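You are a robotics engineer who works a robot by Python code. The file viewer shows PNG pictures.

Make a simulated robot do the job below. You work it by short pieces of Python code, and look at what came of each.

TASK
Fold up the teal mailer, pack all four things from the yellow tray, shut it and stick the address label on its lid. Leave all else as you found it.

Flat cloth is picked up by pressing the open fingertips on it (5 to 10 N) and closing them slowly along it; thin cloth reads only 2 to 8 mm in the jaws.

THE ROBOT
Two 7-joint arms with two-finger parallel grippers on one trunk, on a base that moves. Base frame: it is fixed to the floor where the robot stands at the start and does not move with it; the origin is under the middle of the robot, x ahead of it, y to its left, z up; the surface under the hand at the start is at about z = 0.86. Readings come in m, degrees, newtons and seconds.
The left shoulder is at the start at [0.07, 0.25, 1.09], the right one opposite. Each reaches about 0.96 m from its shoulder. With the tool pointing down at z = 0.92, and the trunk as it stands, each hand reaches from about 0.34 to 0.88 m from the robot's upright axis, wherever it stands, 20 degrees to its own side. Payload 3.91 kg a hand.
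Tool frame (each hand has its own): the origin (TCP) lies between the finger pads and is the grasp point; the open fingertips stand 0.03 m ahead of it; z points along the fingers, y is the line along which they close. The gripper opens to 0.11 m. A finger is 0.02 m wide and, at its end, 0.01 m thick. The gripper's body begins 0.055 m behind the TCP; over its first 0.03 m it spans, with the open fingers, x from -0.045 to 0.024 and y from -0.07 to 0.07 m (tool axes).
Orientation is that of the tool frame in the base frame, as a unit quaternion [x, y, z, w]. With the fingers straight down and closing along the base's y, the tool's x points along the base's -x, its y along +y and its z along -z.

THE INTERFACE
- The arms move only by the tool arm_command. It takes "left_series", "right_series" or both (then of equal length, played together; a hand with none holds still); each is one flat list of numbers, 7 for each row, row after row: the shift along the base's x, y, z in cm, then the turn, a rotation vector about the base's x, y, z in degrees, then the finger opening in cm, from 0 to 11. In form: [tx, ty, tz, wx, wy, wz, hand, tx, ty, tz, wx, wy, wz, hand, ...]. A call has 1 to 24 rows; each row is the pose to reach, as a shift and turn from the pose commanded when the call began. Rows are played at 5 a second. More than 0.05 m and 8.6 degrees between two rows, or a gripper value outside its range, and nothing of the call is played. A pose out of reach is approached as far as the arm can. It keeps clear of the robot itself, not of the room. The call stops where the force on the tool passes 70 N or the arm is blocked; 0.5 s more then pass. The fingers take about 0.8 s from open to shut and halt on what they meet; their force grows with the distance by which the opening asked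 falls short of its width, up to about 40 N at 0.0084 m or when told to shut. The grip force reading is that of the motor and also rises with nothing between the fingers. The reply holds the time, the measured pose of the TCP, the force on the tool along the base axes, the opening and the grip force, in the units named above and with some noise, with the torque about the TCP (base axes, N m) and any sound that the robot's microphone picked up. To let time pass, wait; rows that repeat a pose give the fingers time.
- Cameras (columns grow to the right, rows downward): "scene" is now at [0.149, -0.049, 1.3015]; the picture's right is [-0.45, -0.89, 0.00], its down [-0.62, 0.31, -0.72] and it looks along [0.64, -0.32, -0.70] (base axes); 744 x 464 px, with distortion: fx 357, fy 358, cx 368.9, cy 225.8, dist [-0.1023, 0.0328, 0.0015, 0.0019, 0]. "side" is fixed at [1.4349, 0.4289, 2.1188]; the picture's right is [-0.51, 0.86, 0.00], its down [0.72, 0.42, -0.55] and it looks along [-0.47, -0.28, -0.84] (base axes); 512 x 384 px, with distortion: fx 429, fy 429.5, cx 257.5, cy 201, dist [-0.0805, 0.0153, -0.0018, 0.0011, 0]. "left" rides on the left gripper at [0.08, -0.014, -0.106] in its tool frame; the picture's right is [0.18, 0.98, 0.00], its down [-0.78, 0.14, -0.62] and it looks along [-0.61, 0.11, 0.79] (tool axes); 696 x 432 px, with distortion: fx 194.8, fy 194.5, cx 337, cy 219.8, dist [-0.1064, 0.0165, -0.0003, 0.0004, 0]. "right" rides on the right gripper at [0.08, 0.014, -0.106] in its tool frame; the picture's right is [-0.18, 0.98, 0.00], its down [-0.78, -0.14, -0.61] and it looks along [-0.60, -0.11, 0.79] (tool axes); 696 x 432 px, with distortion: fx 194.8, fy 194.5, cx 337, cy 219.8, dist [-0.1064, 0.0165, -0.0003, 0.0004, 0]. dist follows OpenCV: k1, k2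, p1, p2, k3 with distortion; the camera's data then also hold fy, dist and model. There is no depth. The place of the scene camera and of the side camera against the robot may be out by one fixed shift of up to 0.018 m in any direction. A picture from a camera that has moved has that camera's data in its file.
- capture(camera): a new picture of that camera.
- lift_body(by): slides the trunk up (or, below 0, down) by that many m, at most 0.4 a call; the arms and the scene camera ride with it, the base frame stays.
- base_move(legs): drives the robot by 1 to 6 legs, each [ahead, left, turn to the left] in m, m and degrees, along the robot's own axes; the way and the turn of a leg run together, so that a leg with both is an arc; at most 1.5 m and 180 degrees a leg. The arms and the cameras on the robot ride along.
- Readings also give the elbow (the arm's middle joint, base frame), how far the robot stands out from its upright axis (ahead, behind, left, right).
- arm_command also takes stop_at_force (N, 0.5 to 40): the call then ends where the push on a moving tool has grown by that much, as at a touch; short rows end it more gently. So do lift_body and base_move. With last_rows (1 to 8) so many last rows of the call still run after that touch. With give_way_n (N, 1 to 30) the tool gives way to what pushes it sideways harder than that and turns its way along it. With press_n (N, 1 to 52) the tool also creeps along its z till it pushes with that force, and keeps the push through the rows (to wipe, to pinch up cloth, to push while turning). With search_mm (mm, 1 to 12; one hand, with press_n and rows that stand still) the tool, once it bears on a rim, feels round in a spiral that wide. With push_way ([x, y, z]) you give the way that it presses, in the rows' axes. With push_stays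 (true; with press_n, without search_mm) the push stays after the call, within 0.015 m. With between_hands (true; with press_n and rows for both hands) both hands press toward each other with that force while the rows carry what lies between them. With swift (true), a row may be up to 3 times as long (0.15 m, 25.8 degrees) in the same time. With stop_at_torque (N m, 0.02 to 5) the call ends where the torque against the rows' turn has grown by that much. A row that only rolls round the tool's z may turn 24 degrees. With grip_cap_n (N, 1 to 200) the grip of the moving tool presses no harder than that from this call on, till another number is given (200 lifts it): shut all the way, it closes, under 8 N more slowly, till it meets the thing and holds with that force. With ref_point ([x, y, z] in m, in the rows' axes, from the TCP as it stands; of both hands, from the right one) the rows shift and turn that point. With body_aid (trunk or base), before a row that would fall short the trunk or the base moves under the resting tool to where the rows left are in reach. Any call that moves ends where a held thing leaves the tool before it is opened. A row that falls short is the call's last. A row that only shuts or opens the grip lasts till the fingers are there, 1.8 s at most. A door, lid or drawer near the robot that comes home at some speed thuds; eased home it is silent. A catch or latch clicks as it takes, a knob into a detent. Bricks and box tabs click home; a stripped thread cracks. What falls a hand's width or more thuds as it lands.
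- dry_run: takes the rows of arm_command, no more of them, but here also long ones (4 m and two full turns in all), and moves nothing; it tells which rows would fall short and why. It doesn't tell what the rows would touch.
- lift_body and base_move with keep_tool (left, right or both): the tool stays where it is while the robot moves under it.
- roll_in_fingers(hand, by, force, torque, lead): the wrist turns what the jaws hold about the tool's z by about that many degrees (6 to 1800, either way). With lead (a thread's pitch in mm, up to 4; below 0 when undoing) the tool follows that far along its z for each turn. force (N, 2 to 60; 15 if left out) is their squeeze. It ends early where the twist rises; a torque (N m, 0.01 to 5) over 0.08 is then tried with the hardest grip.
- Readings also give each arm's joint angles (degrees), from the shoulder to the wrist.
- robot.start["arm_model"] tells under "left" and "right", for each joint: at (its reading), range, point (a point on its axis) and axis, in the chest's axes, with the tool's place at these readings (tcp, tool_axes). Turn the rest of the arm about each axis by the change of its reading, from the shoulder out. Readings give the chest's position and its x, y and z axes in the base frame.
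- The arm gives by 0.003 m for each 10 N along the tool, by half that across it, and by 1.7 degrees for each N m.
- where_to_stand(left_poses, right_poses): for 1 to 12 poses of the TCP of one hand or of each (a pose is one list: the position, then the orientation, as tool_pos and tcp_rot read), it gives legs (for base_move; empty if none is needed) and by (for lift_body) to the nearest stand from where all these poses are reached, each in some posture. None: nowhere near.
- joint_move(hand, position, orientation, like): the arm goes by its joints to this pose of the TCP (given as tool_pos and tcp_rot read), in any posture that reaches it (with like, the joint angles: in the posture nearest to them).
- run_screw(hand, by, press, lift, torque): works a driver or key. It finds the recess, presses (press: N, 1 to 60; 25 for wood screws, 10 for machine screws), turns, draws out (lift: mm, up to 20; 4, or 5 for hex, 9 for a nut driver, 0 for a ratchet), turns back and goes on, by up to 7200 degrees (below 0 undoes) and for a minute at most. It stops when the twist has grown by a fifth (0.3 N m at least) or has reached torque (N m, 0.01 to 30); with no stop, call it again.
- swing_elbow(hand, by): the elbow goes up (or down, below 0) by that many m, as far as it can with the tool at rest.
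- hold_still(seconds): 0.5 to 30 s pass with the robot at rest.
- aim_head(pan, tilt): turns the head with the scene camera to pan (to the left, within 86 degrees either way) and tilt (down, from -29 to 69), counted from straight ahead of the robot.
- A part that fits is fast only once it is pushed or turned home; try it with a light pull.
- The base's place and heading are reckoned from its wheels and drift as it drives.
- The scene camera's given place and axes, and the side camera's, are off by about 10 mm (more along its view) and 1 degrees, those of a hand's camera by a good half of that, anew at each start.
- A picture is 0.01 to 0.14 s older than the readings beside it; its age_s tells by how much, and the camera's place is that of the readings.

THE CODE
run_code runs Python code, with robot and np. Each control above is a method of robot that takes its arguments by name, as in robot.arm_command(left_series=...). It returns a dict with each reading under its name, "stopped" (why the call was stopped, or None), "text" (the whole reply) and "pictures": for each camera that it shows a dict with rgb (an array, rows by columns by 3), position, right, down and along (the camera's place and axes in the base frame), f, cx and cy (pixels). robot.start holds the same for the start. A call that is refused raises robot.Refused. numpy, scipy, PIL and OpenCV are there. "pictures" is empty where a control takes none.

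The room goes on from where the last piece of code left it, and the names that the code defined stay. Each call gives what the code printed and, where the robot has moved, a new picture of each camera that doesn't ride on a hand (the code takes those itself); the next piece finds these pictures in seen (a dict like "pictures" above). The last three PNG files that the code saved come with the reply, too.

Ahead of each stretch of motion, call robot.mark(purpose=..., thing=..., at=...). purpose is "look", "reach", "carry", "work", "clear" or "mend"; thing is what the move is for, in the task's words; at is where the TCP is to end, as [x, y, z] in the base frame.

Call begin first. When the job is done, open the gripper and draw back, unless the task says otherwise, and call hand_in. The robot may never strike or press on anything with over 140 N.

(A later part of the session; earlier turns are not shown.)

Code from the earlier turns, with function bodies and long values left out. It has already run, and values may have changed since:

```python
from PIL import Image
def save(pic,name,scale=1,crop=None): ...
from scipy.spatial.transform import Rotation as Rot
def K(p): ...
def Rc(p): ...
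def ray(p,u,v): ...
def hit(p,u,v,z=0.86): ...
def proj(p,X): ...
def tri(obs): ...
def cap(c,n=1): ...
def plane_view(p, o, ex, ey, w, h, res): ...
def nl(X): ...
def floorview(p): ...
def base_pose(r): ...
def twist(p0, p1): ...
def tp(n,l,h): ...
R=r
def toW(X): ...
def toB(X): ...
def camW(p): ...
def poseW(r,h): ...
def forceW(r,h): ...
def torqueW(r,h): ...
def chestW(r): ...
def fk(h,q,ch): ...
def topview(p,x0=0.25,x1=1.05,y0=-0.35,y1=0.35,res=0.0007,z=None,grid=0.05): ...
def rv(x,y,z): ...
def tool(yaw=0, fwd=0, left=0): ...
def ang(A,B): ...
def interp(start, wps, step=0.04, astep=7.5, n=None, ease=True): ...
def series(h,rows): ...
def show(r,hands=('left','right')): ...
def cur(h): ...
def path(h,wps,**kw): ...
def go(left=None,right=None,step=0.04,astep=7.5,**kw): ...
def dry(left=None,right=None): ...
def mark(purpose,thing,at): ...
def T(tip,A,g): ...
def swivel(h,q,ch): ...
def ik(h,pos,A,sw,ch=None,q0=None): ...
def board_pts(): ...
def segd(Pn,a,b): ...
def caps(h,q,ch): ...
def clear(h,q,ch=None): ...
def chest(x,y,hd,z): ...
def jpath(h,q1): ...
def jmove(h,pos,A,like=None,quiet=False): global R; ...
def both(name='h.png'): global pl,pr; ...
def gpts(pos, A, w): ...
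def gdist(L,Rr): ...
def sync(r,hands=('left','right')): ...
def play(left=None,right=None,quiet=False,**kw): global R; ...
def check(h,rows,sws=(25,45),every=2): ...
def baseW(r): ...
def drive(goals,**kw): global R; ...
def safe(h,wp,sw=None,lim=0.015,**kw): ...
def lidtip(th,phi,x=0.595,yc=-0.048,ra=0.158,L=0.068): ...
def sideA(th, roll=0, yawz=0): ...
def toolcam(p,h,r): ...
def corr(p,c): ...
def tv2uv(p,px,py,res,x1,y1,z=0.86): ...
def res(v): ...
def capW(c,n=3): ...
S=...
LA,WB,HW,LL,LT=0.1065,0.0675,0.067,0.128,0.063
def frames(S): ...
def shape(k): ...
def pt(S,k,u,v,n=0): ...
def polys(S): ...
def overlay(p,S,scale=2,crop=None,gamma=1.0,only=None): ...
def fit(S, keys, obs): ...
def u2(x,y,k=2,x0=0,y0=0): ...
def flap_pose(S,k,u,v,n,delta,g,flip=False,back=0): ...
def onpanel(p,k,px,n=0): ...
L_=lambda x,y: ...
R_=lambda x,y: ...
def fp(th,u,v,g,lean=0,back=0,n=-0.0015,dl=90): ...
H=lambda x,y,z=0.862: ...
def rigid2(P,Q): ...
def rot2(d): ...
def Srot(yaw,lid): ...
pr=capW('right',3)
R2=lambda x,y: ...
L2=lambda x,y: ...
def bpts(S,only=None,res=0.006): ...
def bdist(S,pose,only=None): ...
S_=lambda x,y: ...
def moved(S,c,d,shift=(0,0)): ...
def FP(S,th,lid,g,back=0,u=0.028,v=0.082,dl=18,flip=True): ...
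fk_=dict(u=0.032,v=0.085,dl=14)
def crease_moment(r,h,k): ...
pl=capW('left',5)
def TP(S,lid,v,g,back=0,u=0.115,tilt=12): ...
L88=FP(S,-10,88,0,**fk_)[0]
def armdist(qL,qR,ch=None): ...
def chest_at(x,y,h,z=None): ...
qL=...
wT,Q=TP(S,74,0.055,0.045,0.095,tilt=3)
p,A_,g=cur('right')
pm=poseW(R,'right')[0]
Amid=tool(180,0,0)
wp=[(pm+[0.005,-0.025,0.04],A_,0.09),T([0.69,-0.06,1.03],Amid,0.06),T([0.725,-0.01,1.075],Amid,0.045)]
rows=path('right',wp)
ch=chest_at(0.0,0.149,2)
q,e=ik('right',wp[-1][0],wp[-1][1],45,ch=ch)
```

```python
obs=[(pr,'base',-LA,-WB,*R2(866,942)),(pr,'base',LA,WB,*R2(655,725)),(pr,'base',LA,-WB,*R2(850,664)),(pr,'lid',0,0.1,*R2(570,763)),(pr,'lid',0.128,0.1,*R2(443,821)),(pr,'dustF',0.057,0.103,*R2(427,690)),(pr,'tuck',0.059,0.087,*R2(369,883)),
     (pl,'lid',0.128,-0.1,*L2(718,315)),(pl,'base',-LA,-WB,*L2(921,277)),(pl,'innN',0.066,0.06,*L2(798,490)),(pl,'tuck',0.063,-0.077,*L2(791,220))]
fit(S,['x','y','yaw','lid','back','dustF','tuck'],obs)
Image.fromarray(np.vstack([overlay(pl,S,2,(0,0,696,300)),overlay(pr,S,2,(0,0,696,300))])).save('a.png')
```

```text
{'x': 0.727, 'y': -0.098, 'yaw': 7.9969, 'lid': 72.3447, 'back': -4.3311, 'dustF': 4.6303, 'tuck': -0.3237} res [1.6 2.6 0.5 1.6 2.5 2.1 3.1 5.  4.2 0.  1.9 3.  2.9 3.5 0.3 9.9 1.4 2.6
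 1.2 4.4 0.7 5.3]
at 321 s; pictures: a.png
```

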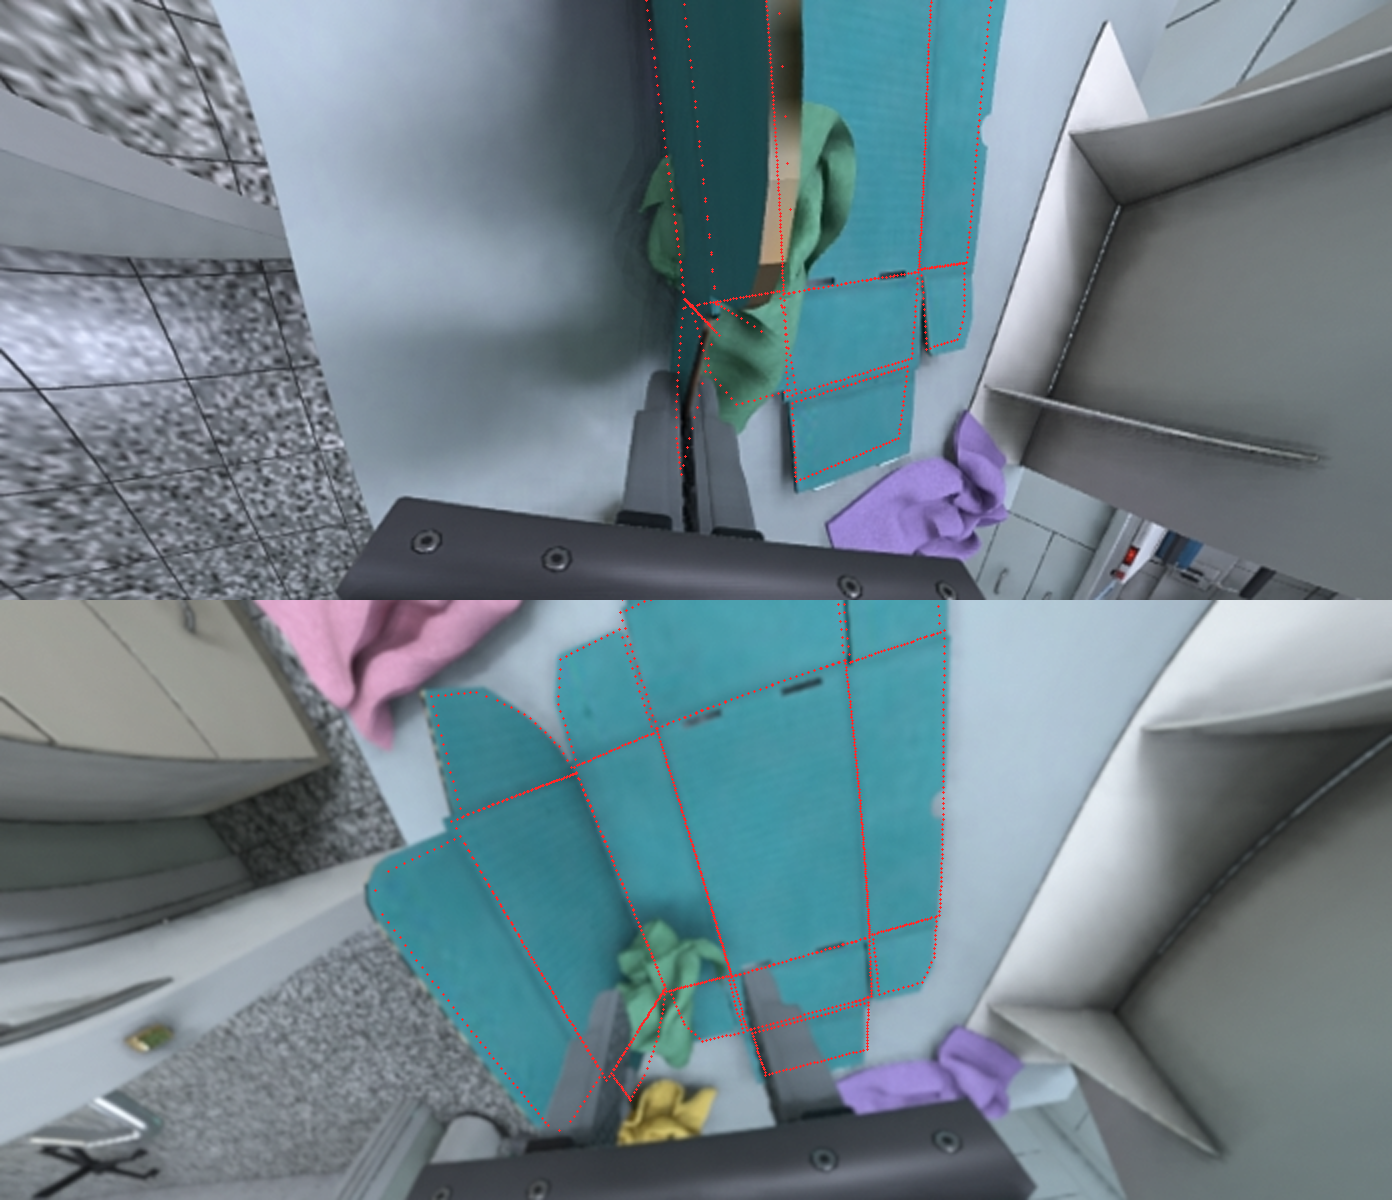

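```python
S['tuck']=0
fit(S,['x','y','z','yaw','pitch','roll','lid','back','dustF'],obs)
ps=capW('scene',5); pd=capW('side',5); pr=capW('right',5)
a=overlay(ps,None,8,(390,185,480,295),gamma=0.8); b=overlay(pr,None,8,(280,145,380,255),gamma=0.8)
Image.fromarray(np.hstack([a,b])).save('a.png')
Image.fromarray(np.hstack([overlay(pd,None,10,(220,260,300,345),gamma=0.8),overlay(pr,S,8,(280,145,380,255),gamma=0.8)[:850]])).save('b.png')
```

```text
{'x': 0.7275, 'y': -0.0939, 'z': 0.8779, 'yaw': 6.7807, 'pitch': -2.2767, 'roll': 5.5082, 'lid': 90.8618, 'back': -28.1738, 'dustF': 2.0268} res [0.7 0.2 1.7 1.2 0.3 3.6 3.1 0.9 3.8 1.6 0.9 1.3 2.4 4.6 2.2 7.5 0.5 2.1
 0.3 0.2 0.2 2.6]
at 324 s; pictures: a.png, b.png
```

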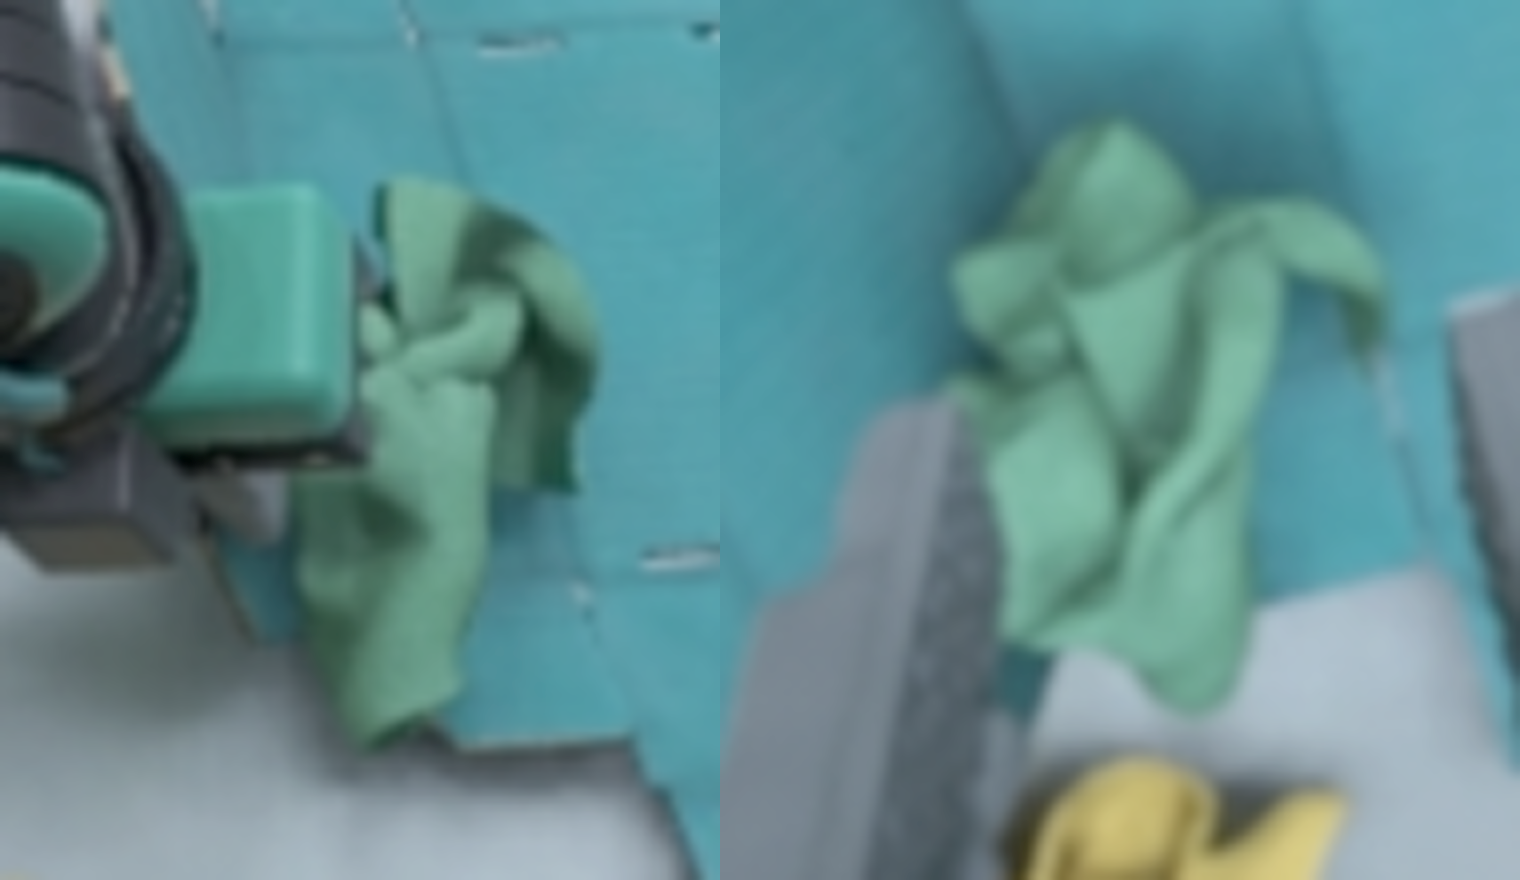

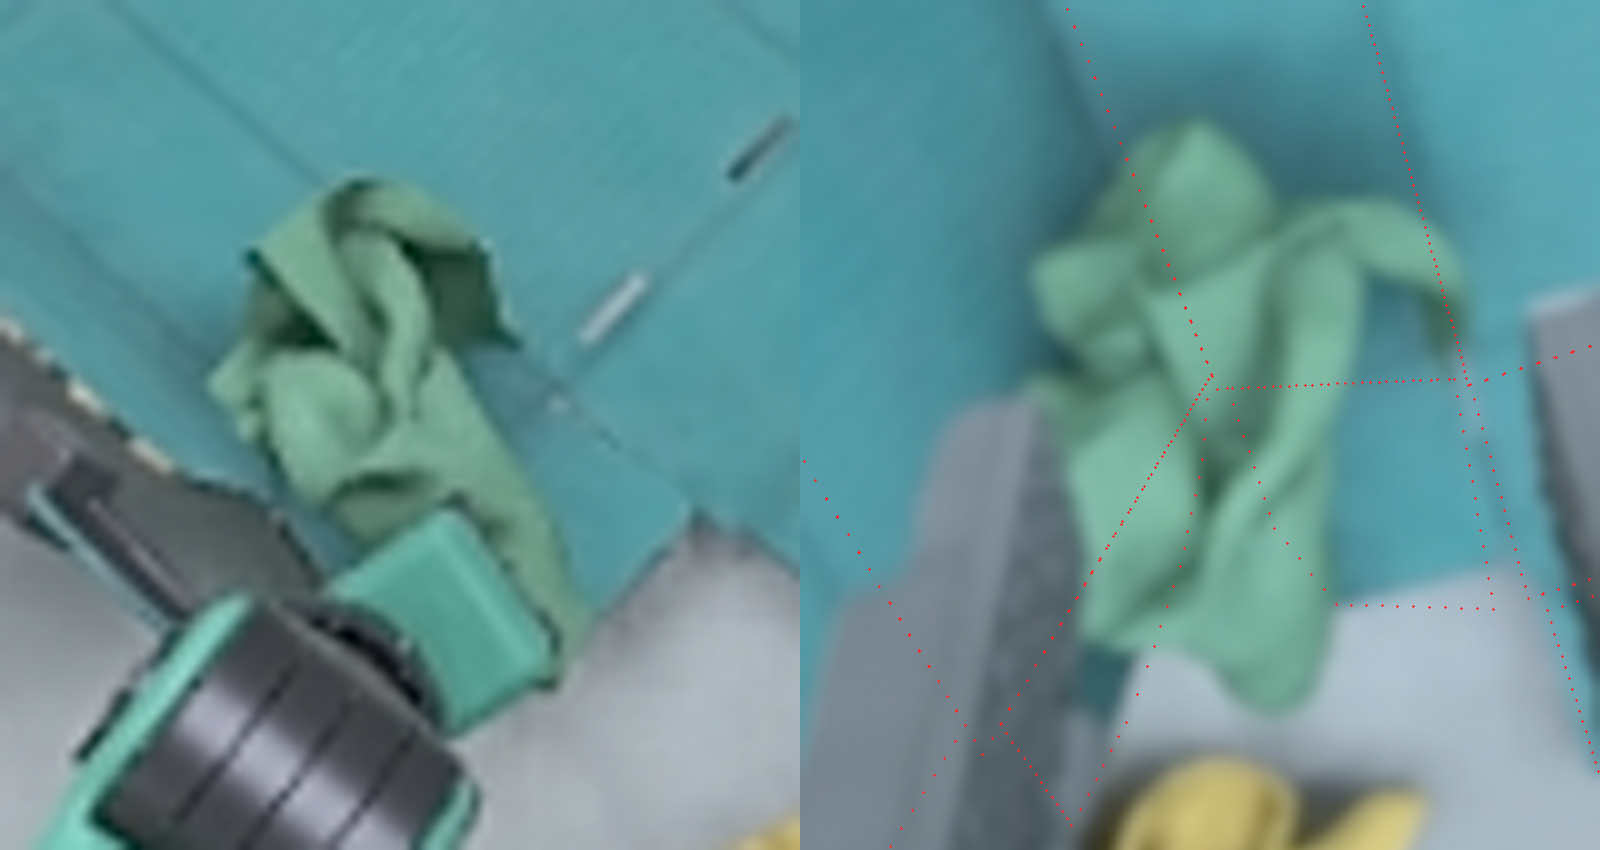

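```python
S.update(back=0,roll=0,pitch=0,z=0.861,lid=70,dustF=0)
fit(S,['x','y','z','yaw','pitch','roll','lid','dustF'],obs[:7]+obs[8:10])
wT,Q=TP(S,S['lid'],0.045,0.045,0.09,tilt=4,u=0.118)
wp=[T([0.73,0.06,1.085],Rot.from_rotvec(Rot.from_matrix(wT[1]@Amid.T).as_rotvec()*0.6).as_matrix()@Amid,0.045),wT]
rows=path('right',wp); print([gdist(cur('left'),w) for w in rows]); print([bdist(S,w,['lid','tuck','dustF'])[0] for w in rows]); safe('right',wp)
q,e=ik('right',wT[0],wT[1],45); print(q.round(0),e,armdist(R['left_joint angles'],q))
assert min(bdist(S,w,['lid','tuck','dustF'])[0] for w in rows)>0.012
go(right=wp)
pr=capW('right',3); Image.fromarray(overlay(pr,S,3,(150,0,550,300))).save('a.png')
```

```text
{'x': 0.7254, 'y': -0.0966, 'z': 0.8651, 'yaw': 7.034, 'pitch': 0.4016, 'roll': -0.9269, 'lid': 70.249, 'dustF': 3.4855} res [1.1 0.4 0.7 1.6 0.9 0.7 2.  4.5 1.7 2.3 0.8 1.2 1.7 1.2 0.6 0.8 2.  1.8]
[0.069, 0.064, 0.062, 0.062, 0.064]
[0.07, 0.045, 0.029, 0.021, 0.027]
safe right clear 0.128 ik trouble False q [  92.    3. -102.   54.  -99.   93.   45.]
[ 104.   -3. -132.   54.  -69.   78.   44.] 6.328271240363392e-13 0.07
t 326.7 stopped: None
  right tcp [0.7433 0.1289 1.0855] tip [0.7464 0.1187 1.0575] z [ 0.1  -0.34 -0.93] F [-0.1  0.7  0.7] T [ 0.02 -0.03 -0.01] w 0.0455 gf 0.0 
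     elbow [ 0.48 -0.08  1.34] [95.6, 2.3, -110.2, 54.7, -90.7, 89.4, 46.2]
  >> right joints allow a turn about the tool's z of: [120.0, -210.0]
at 327 s; pictures: scene, side, a.png
```

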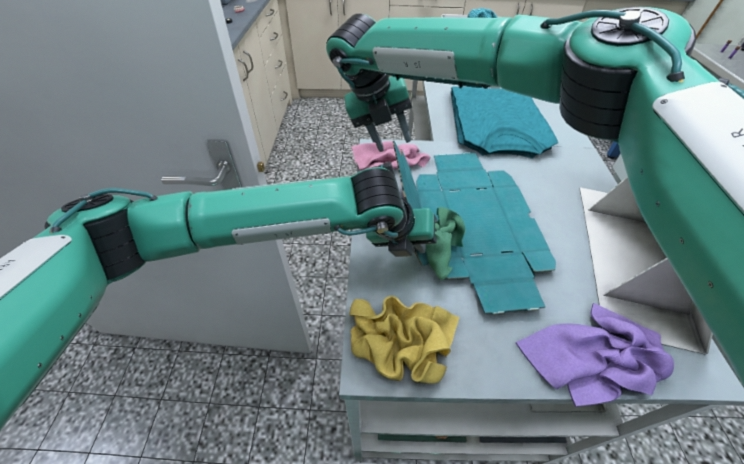

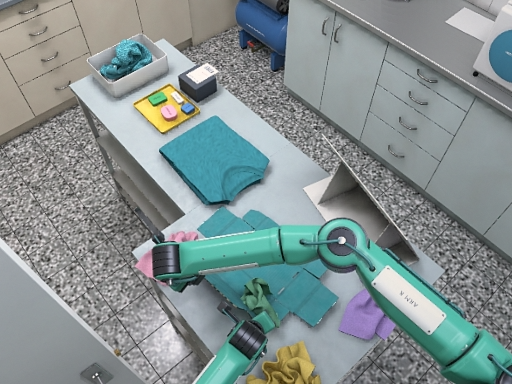

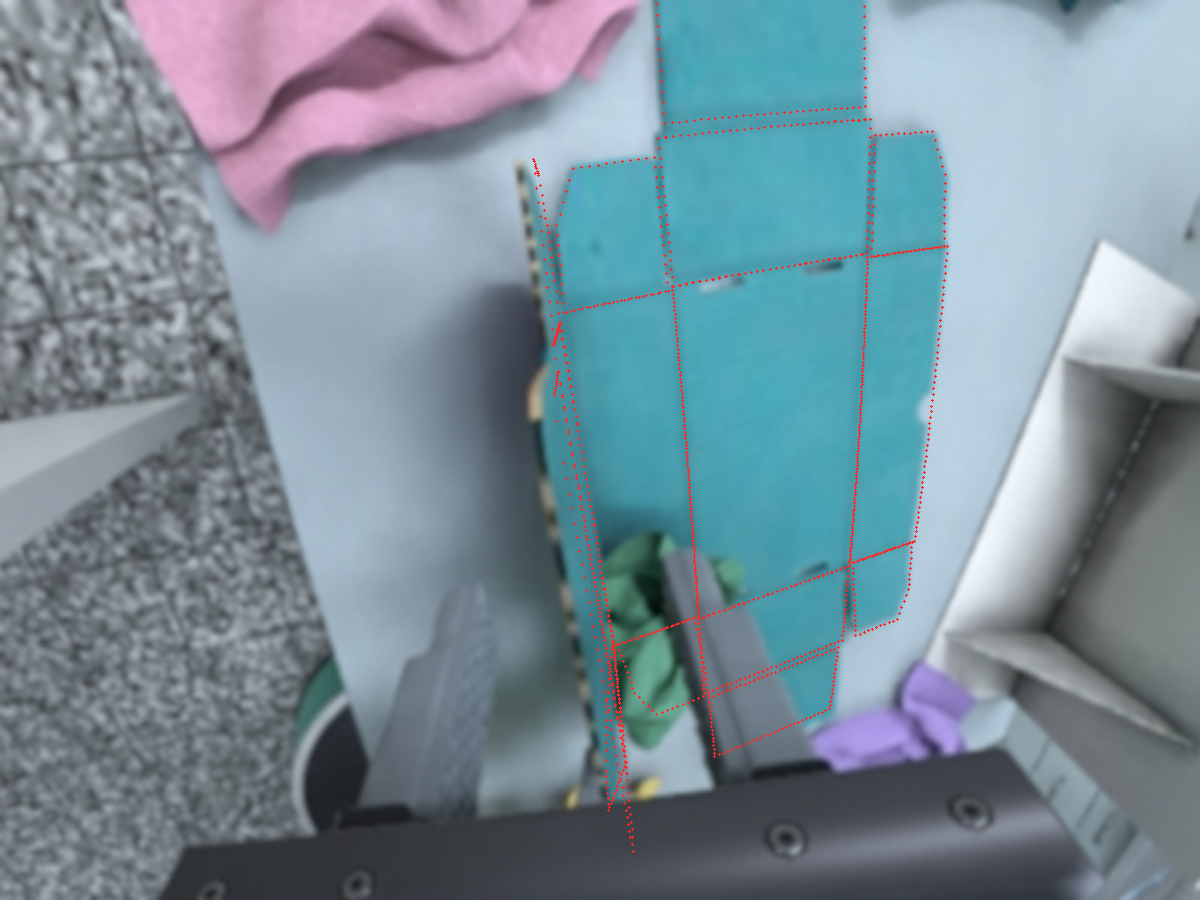

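```python
Nl=frames(S)['lid'][3]
wI=TP(S,S['lid'],0.045,0.02,0.0,tilt=4,u=0.118)[0]; wI=(wI[0]-0.003*Nl,wI[1],0.02)
q,e=ik('right',wI[0],wI[1],45); print(gdist(cur('left'),wI),armdist(R['left_joint angles'],q)); assert gdist(cur('left'),wI)>0.015
mark('reach','teal mailer lid',wI[0])
go(right=[wI],step=0.025,quiet=True)
r=play(right=[(wI[0],wI[1],0)]*2)
p,A_,g=cur('left')
mark('clear','teal mailer dust flap',p-0.06*A_[:,2])
play(left=[(p,A_,0.025)],quiet=True)
out=(p-0.05*A_[:,2]+[-0.02,0,-0.01],A_,0.04)
r=go(left=[out])
both('a.png')
```

```text
0.036 0.044
t 329.0 stopped: None
  right tcp [0.7459 0.0984 0.9987] tip [0.7492 0.088  0.9708] z [ 0.11 -0.35 -0.93] F [-0.3  0.1  0.2] T [-0.15 -0.13 -0.19] w 0.0024 gf 40.2 
     elbow [ 0.48 -0.09  1.3 ] [89.3, 4.4, -113.2, 54.6, -94.7, 82.9, 46.8]
  >> right joints allow a turn about the tool's z of: [130.0, -210.0]
t 331.3 stopped: None
  left tcp [0.5331 0.0948 0.9974] tip [0.5417 0.0829 0.9712] z [ 0.29 -0.4  -0.87] F [-0.  -0.3  0.1] T [ 0.    0.   -0.02] w 0.0403 gf 0.0 
     elbow [0.41 0.53 1.15] [66.1, 19.9, -85.3, 105.9, -127.3, 67.0, 77.8]
  >> left joints allow a turn about the tool's z of: [310.0, -140.0]
at 331 s; pictures: scene, side, a.png
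```

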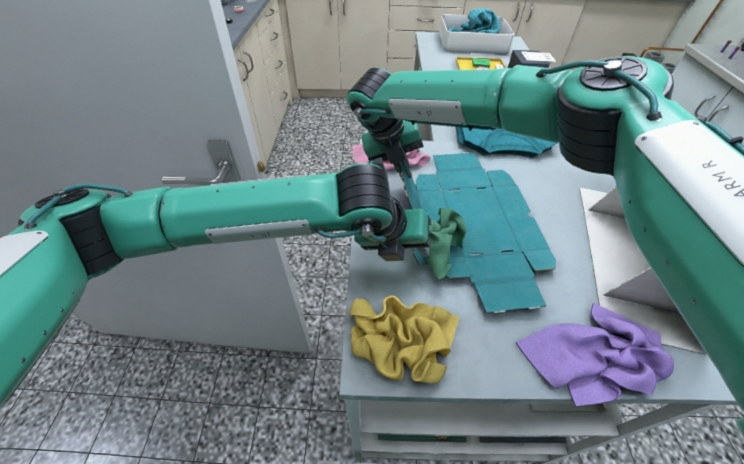

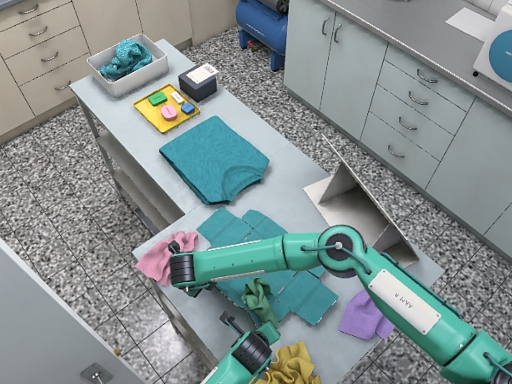

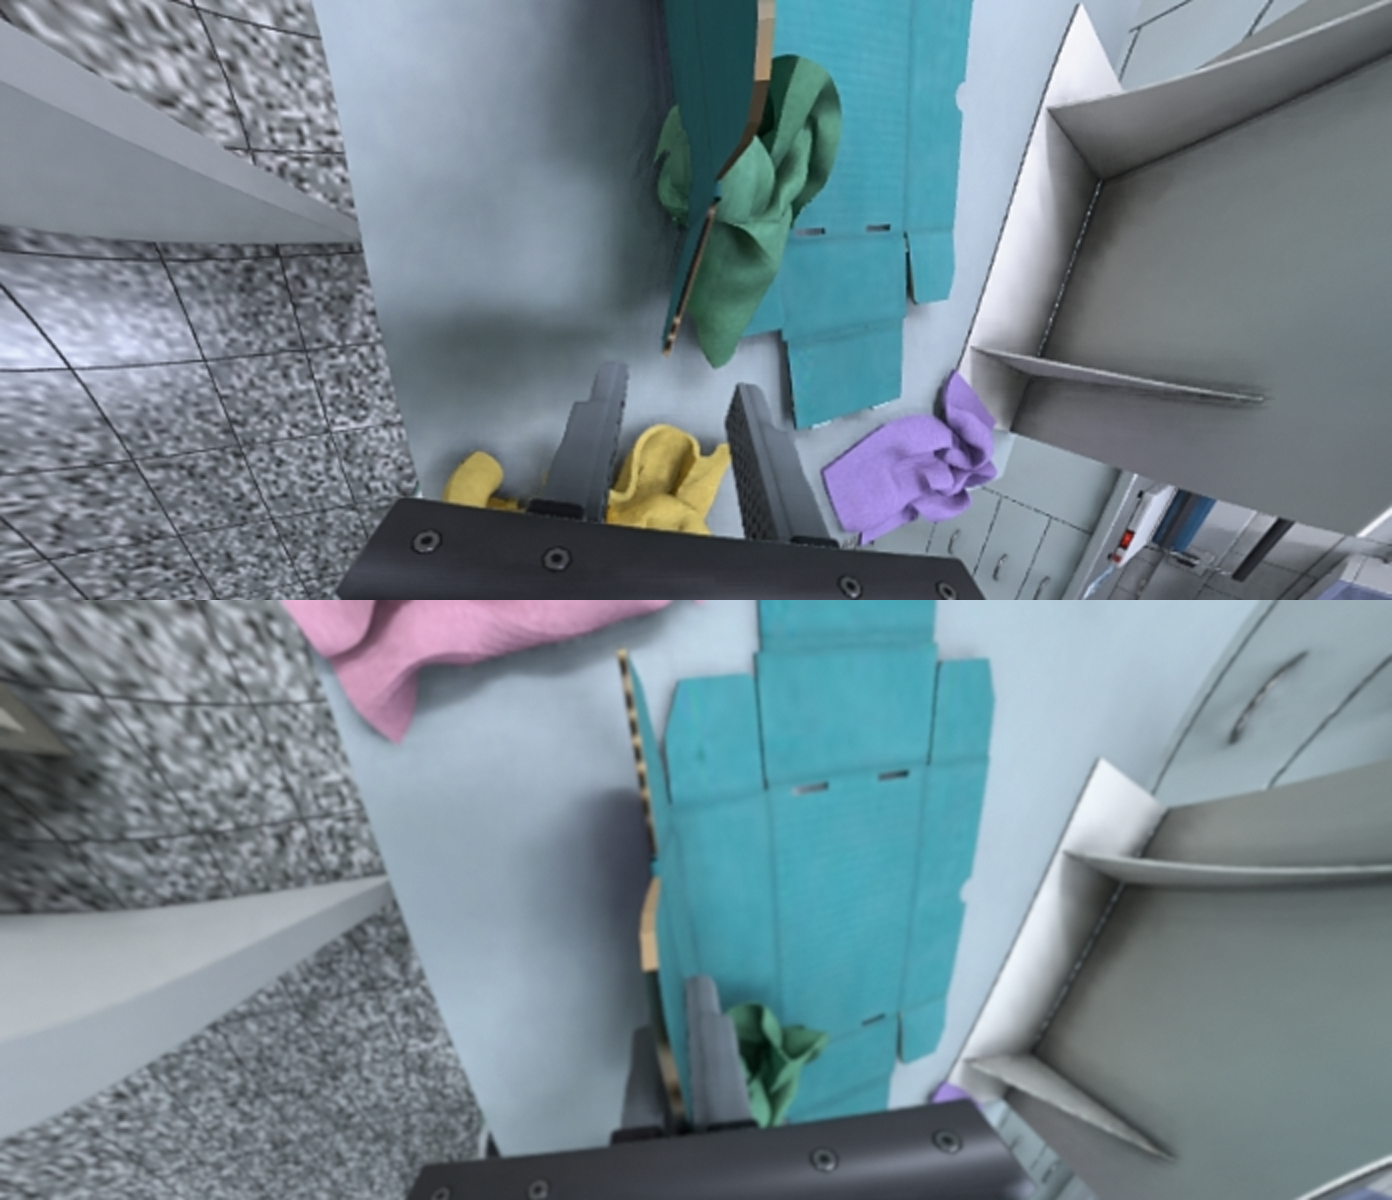

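```python
ps=capW('scene',5); pl=capW('left',5)
a=overlay(ps,None,9,(400,195,480,295),gamma=0.8); b=overlay(pl,None,5,(300,15,450,195),gamma=0.8)
Image.fromarray(np.hstack([a,b])).save('a.png')
```

```text
at 331 s; pictures: a.png
```

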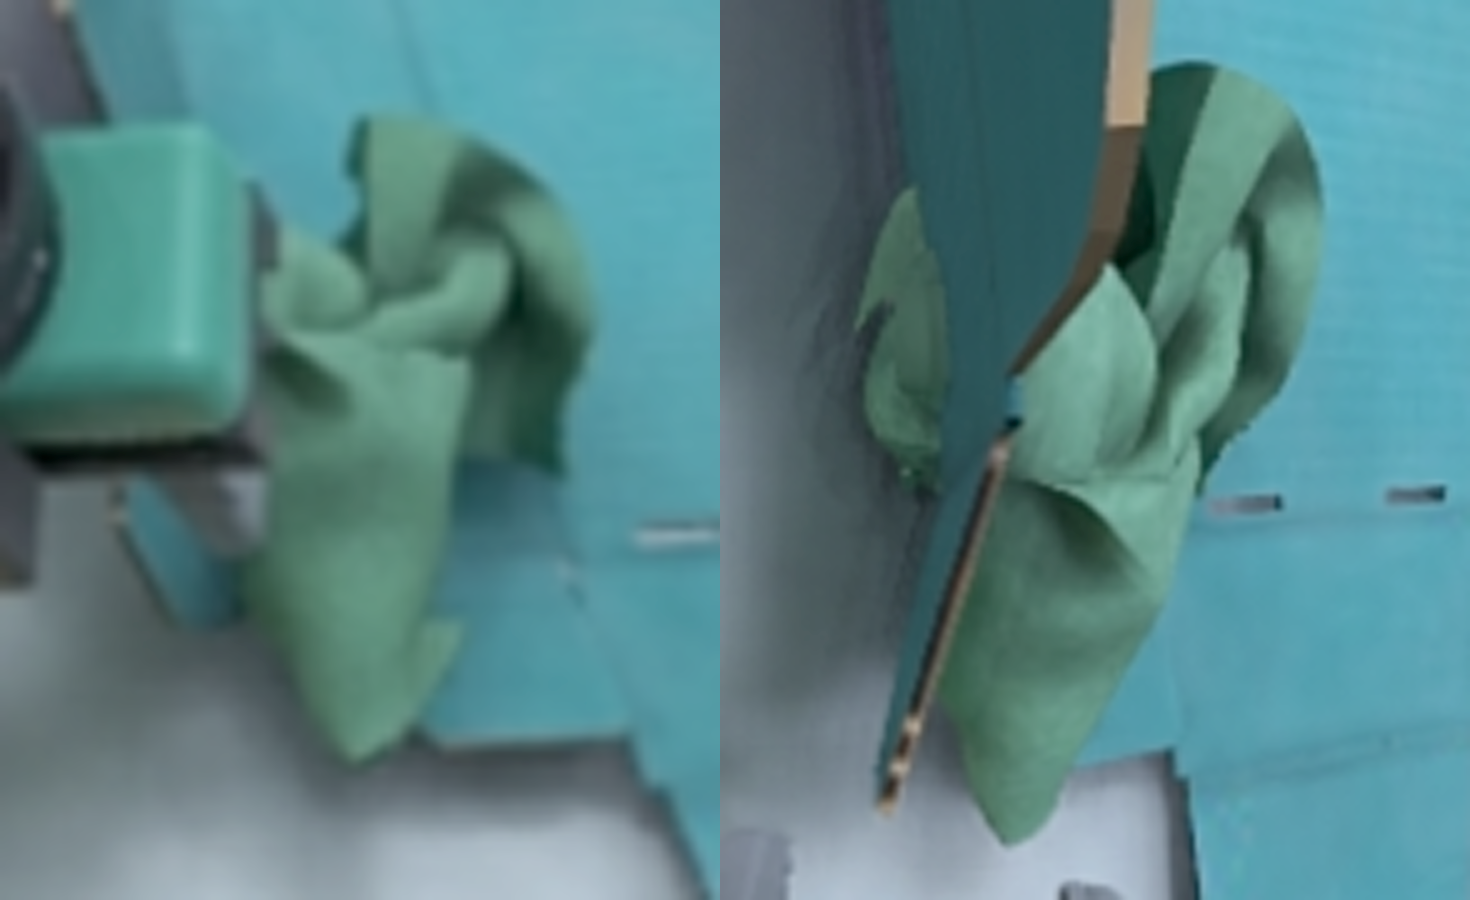

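```python
Sx=lambda x,y:(ps,*u2(x,y,9,400,195)); Lx=lambda x,y:(pl,*u2(x-720,y,5,300,15))
for nm,a,b in (('tip',(352,762),(1010,845)),('edge top',(468,362),(1198,452)),('dent',(345,410),(1140,570)),('flap corner',(118,515),(887,808)),('fold',(500,250),(1245,255))):
    X,e=tri([Sx(*a),Lx(*b)]); print(nm,X.round(3),np.round(e,4))
print(pt(S,'dustN',0.057,0.103),pt(S,'dustN',0.04,0.03),pt(S,'lid',0.085,-0.1))
```

```text
tip [0.535 0.021 0.894] [0.0004 0.0004]
edge top [ 0.622 -0.007  0.924] [0.0018 0.0018]
dent [0.594 0.025 0.944] [0.0014 0.0014]
flap corner [0.556 0.078 0.953] [0.0003 0.0003]
fold [ 0.663 -0.021  0.917] [0.0007 0.0007]
[0.5497 0.0686 0.9548] [0.5692 0.0406 0.8881] [0.6066 0.0544 0.9431]
at 331 s; pictures: none, as the robot has not moved
```

```python
AG=tool(184,35,-6)
g0=np.array([0.566,0.014,0.889])
wp=[T([0.525,0.04,0.955],AG,0.042),T(g0-0.04*AG[:,2],AG,0.042),T(g0,AG,0.042)]
rows=path('left',wp); print([bdist(S,w,['lid','tuck','dustN','eBN'])[0] for w in rows],gpts(*wp[-1])[:,2].min(),gdist(wp[-1],cur('right'))); safe('left',wp)
q,e=ik('left',wp[-1][0],AG,0); print(q.round(0),armdist(q,R['right_joint angles']))
mark('reach','green cloth',wp[-1][0])
go(left=wp,step=0.025,quiet=True)
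r=play(left=[T(g0,AG,0)]*2)
both('a.png')
```

```text
[0.028, 0.02, 0.013, 0.017, 0.006, 0.003, 0.002] 0.8776930580778121 0.123
safe left clear 0.24 ik trouble False q [  62.    1.  -96.   89. -154.   79.   99.]
[  72.   -1. -108.   89. -145.   73.  108.] 0.104
t 334.1 stopped: None
  left tcp [0.5474 0.0188 0.9153] tip [0.5646 0.0158 0.8909] z [ 0.57 -0.1  -0.81] F [ 0.2 -0.3  0.2] T [ 0.01  0.03 -0.01] w 0.0027 gf 39.8 
     elbow [0.41 0.4  1.12] [61.9, 1.0, -96.3, 89.7, -154.2, 79.0, 99.1]
  >> left joints allow a turn about the tool's z of: [310.0, -80.0]
at 334 s; pictures: scene, side, a.png
```

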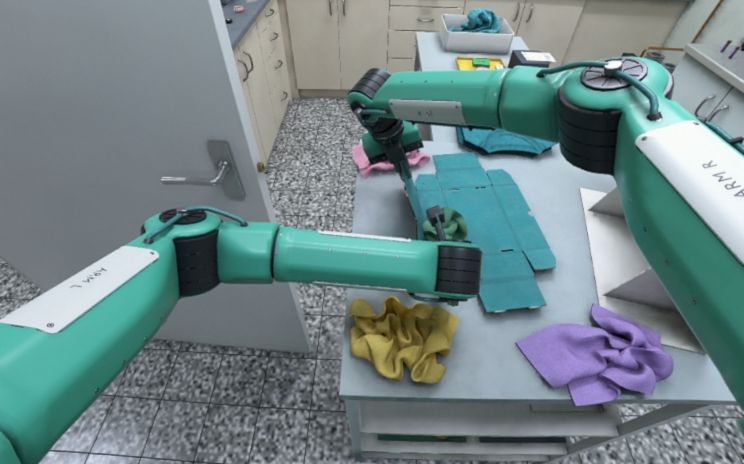

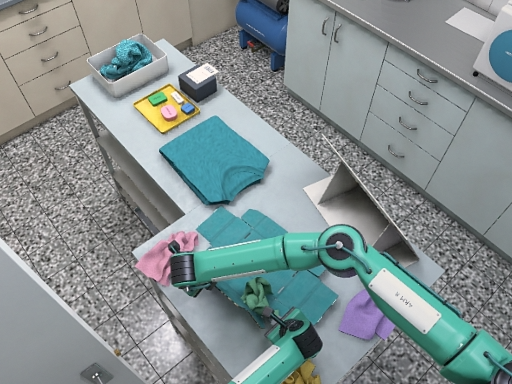

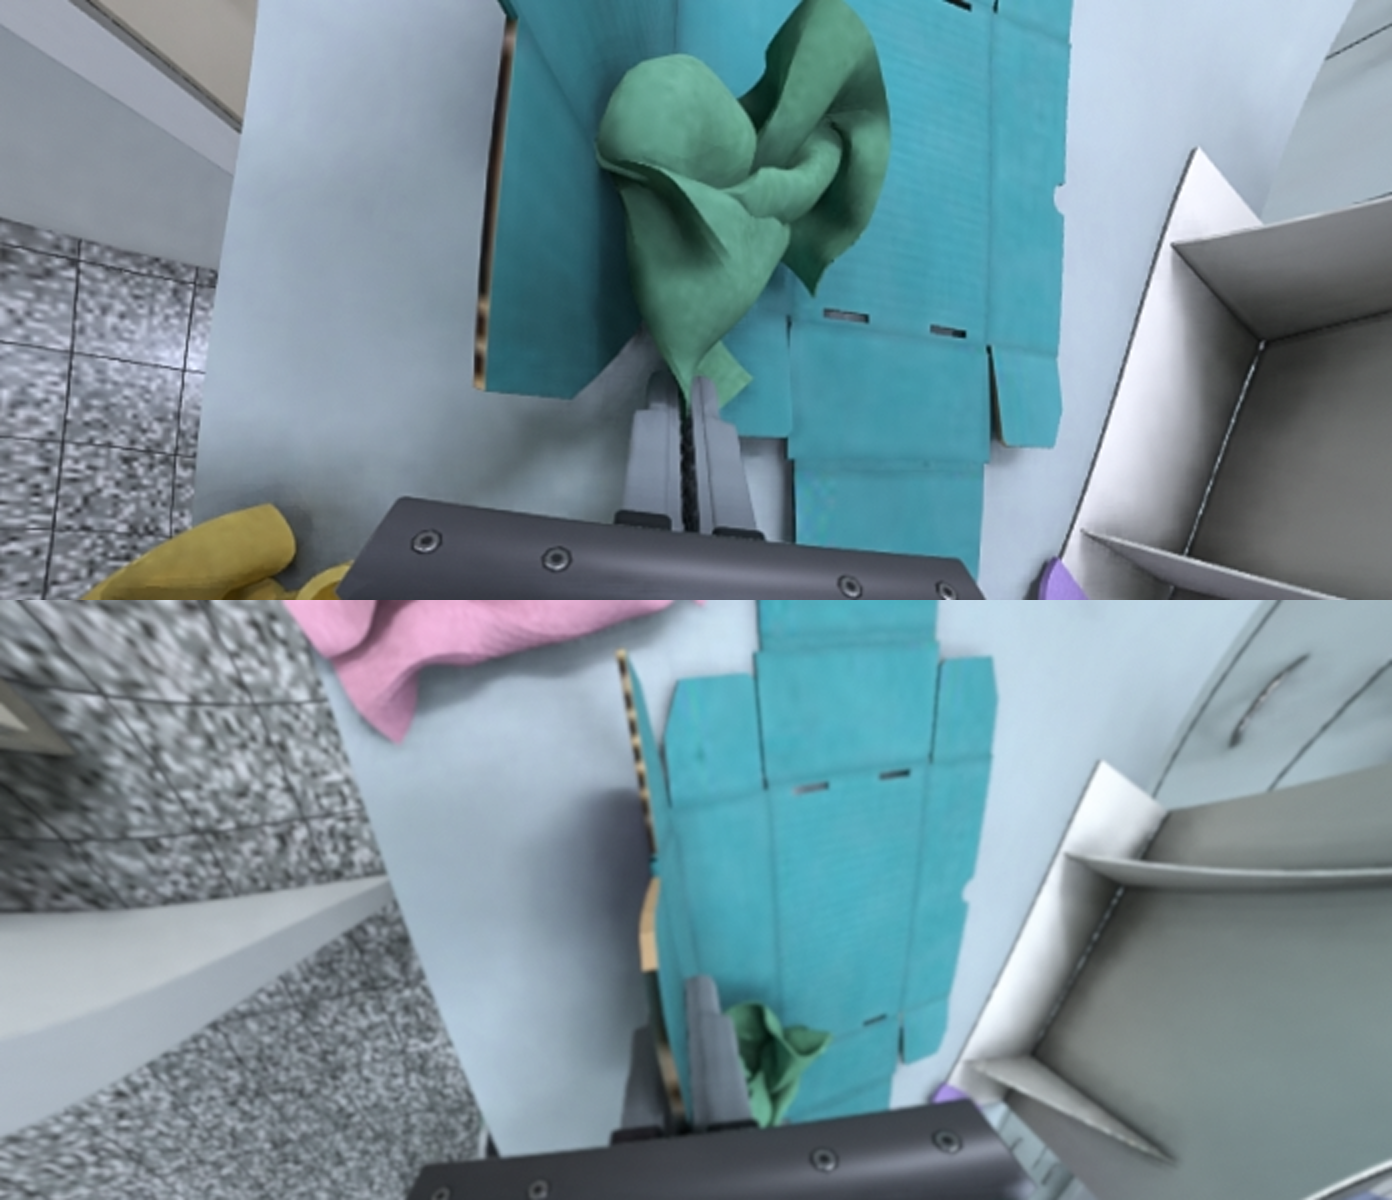

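```python
show(R,('left','right'))
pl=capW('left',3)
print('anchor',onpanel(pl,'lid',L2(600,157)))
S['dustN']=-5
o,Ul,Vl,Nl=frames(S)['lid']; anc=pt(S,'lid',0.085,-0.1)
def around(ang,r,up): a_=np.radians(ang); return anc+r*(np.cos(a_)*-Vl+np.sin(a_)*-Nl)+up*Ul
AG2=tool(184,22,-12)
wp1=[T(around(-20,0.066,-0.03),AG,0),T(around(5,0.072,-0.012),AG,0),T(around(35,0.072,0.0),tool(184,28,-9),0),T(around(55,0.07,0.012),AG2,0)]
for w in wp1: print((w[0]+0.03*w[1][:,2]).round(3),bdist(S,w,['lid','tuck'])[0],bdist(S,w,['dustN'])[0],gdist(w,cur('right')))
wp2=[T(around(55,0.15,0.04),tool(184,12,-15),0),T(around(55,0.25,0.08),tool(184,0,-15),0)]
safe('left',wp1+wp2)
Image.fromarray(overlay(pl,S,3,(150,0,550,260),only=['lid','dustN','tuck'])).save('a.png')
```

```text
t 334.1 stopped: None
  left tcp [0.5474 0.0188 0.9153] tip [0.5646 0.0158 0.8909] z [ 0.57 -0.1  -0.81] F [ 0.2 -0.3  0.2] T [ 0.01  0.03 -0.01] w 0.0027 gf 39.8 
     elbow [0.41 0.4  1.12] [61.9, 1.0, -96.3, 89.7, -154.2, 79.0, 99.1]
  right tcp [0.7454 0.097  0.9992] tip [0.7488 0.0866 0.9713] z [ 0.11 -0.35 -0.93] F [0.3 0.3 2.3] T [-0.22 -0.2  -0.06] w 0.0024 gf 39.8 
     elbow [ 0.48 -0.1   1.3 ] [89.3, 4.4, -113.3, 54.7, -94.9, 82.8, 46.6]
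  >> left joints allow a turn about the tool's z of: [310.0, -80.0]
anchor [ 0.0878 -0.096 ]
[0.549 0.015 0.923] 0.052 0.014 0.128
[0.535 0.047 0.93 ] 0.063 0.006 0.13
[0.543 0.086 0.929] 0.056 0.017 0.097
[0.56  0.107 0.934] 0.051 0.036 0.063
safe left clear 0.224 ik trouble False q [  57.   41.  -78.  121. -112.   79.   78.]
at 337 s; pictures: a.png
```

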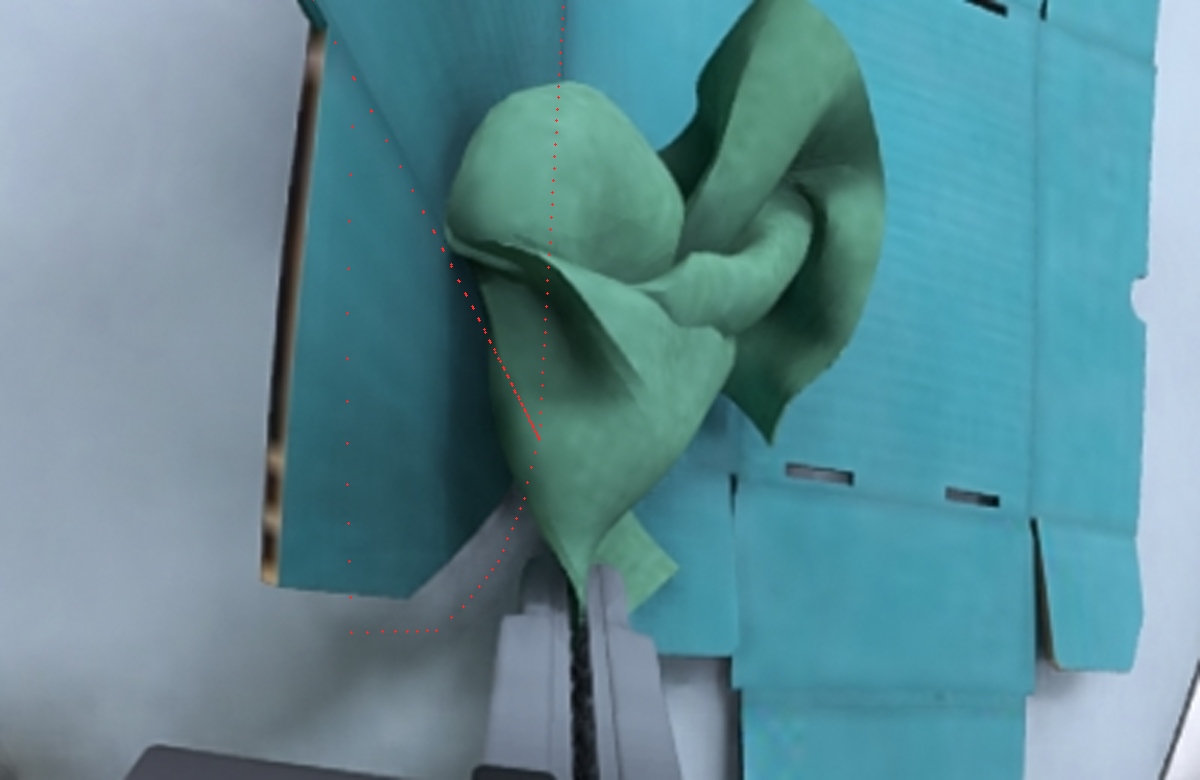

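```python
S['dustN']=-17
wp1=[T(around(-20,0.066,-0.03),AG,0),T(around(8,0.074,-0.012),AG,0),T(around(35,0.076,0.0),tool(184,28,-9),0),T(around(50,0.11,0.02),AG2,0)]
mark('work','green cloth off the mailer',wp1[-1][0])
r=go(left=wp1,step=0.02,stop_at_force=12)
show(R,('right',))
both('a.png')
```

```text
t 343.2 stopped: stopped in row 9 (left hand): the force on the tool changed by as much as was asked; the commanded pose now lies on the row's line, as far along as the tool got
  left tcp [0.5235 0.1105 0.957 ] tip [0.5361 0.1052 0.9303] z [ 0.42 -0.18 -0.89] F [ 2.5 -4.4 -0.3] T [-0.05  0.   -0.14] w 0.0027 gf 40.1 
     elbow [0.41 0.51 1.14] [64.0, 16.8, -90.4, 106.7, -141.4, 78.4, 94.3]
  >> left joints allow a turn about the tool's z of: [320.0, -110.0]
  >> stopped in row 9 (left hand): the force on the tool changed by as much as was asked; the commanded pose now lies on the row's line, as far along as the tool got
t 343.2 stopped: stopped in row 9 (left hand): the force on the tool changed by as much as was asked; the commanded pose now lies on the row's line, as far along as the tool got
  right tcp [0.7411 0.1019 1.0014] tip [0.7429 0.0917 0.9732] z [ 0.06 -0.34 -0.94] F [-3.3  3.7  2.3] T [ 0.03 -0.01 -0.78] w 0.0043 gf 39.9 
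     elbow [ 0.48 -0.09  1.29] [89.0, 3.7, -112.2, 52.8, -92.7, 84.8, 47.7]
  >> left joints allow a turn about the tool's z of: [320.0, -110.0]
  >> stopped in row 9 (left hand): the force on the tool changed by as much as was asked; the commanded pose now lies on the row's line, as far along as the tool got
at 344 s; pictures: scene, side, a.png
```

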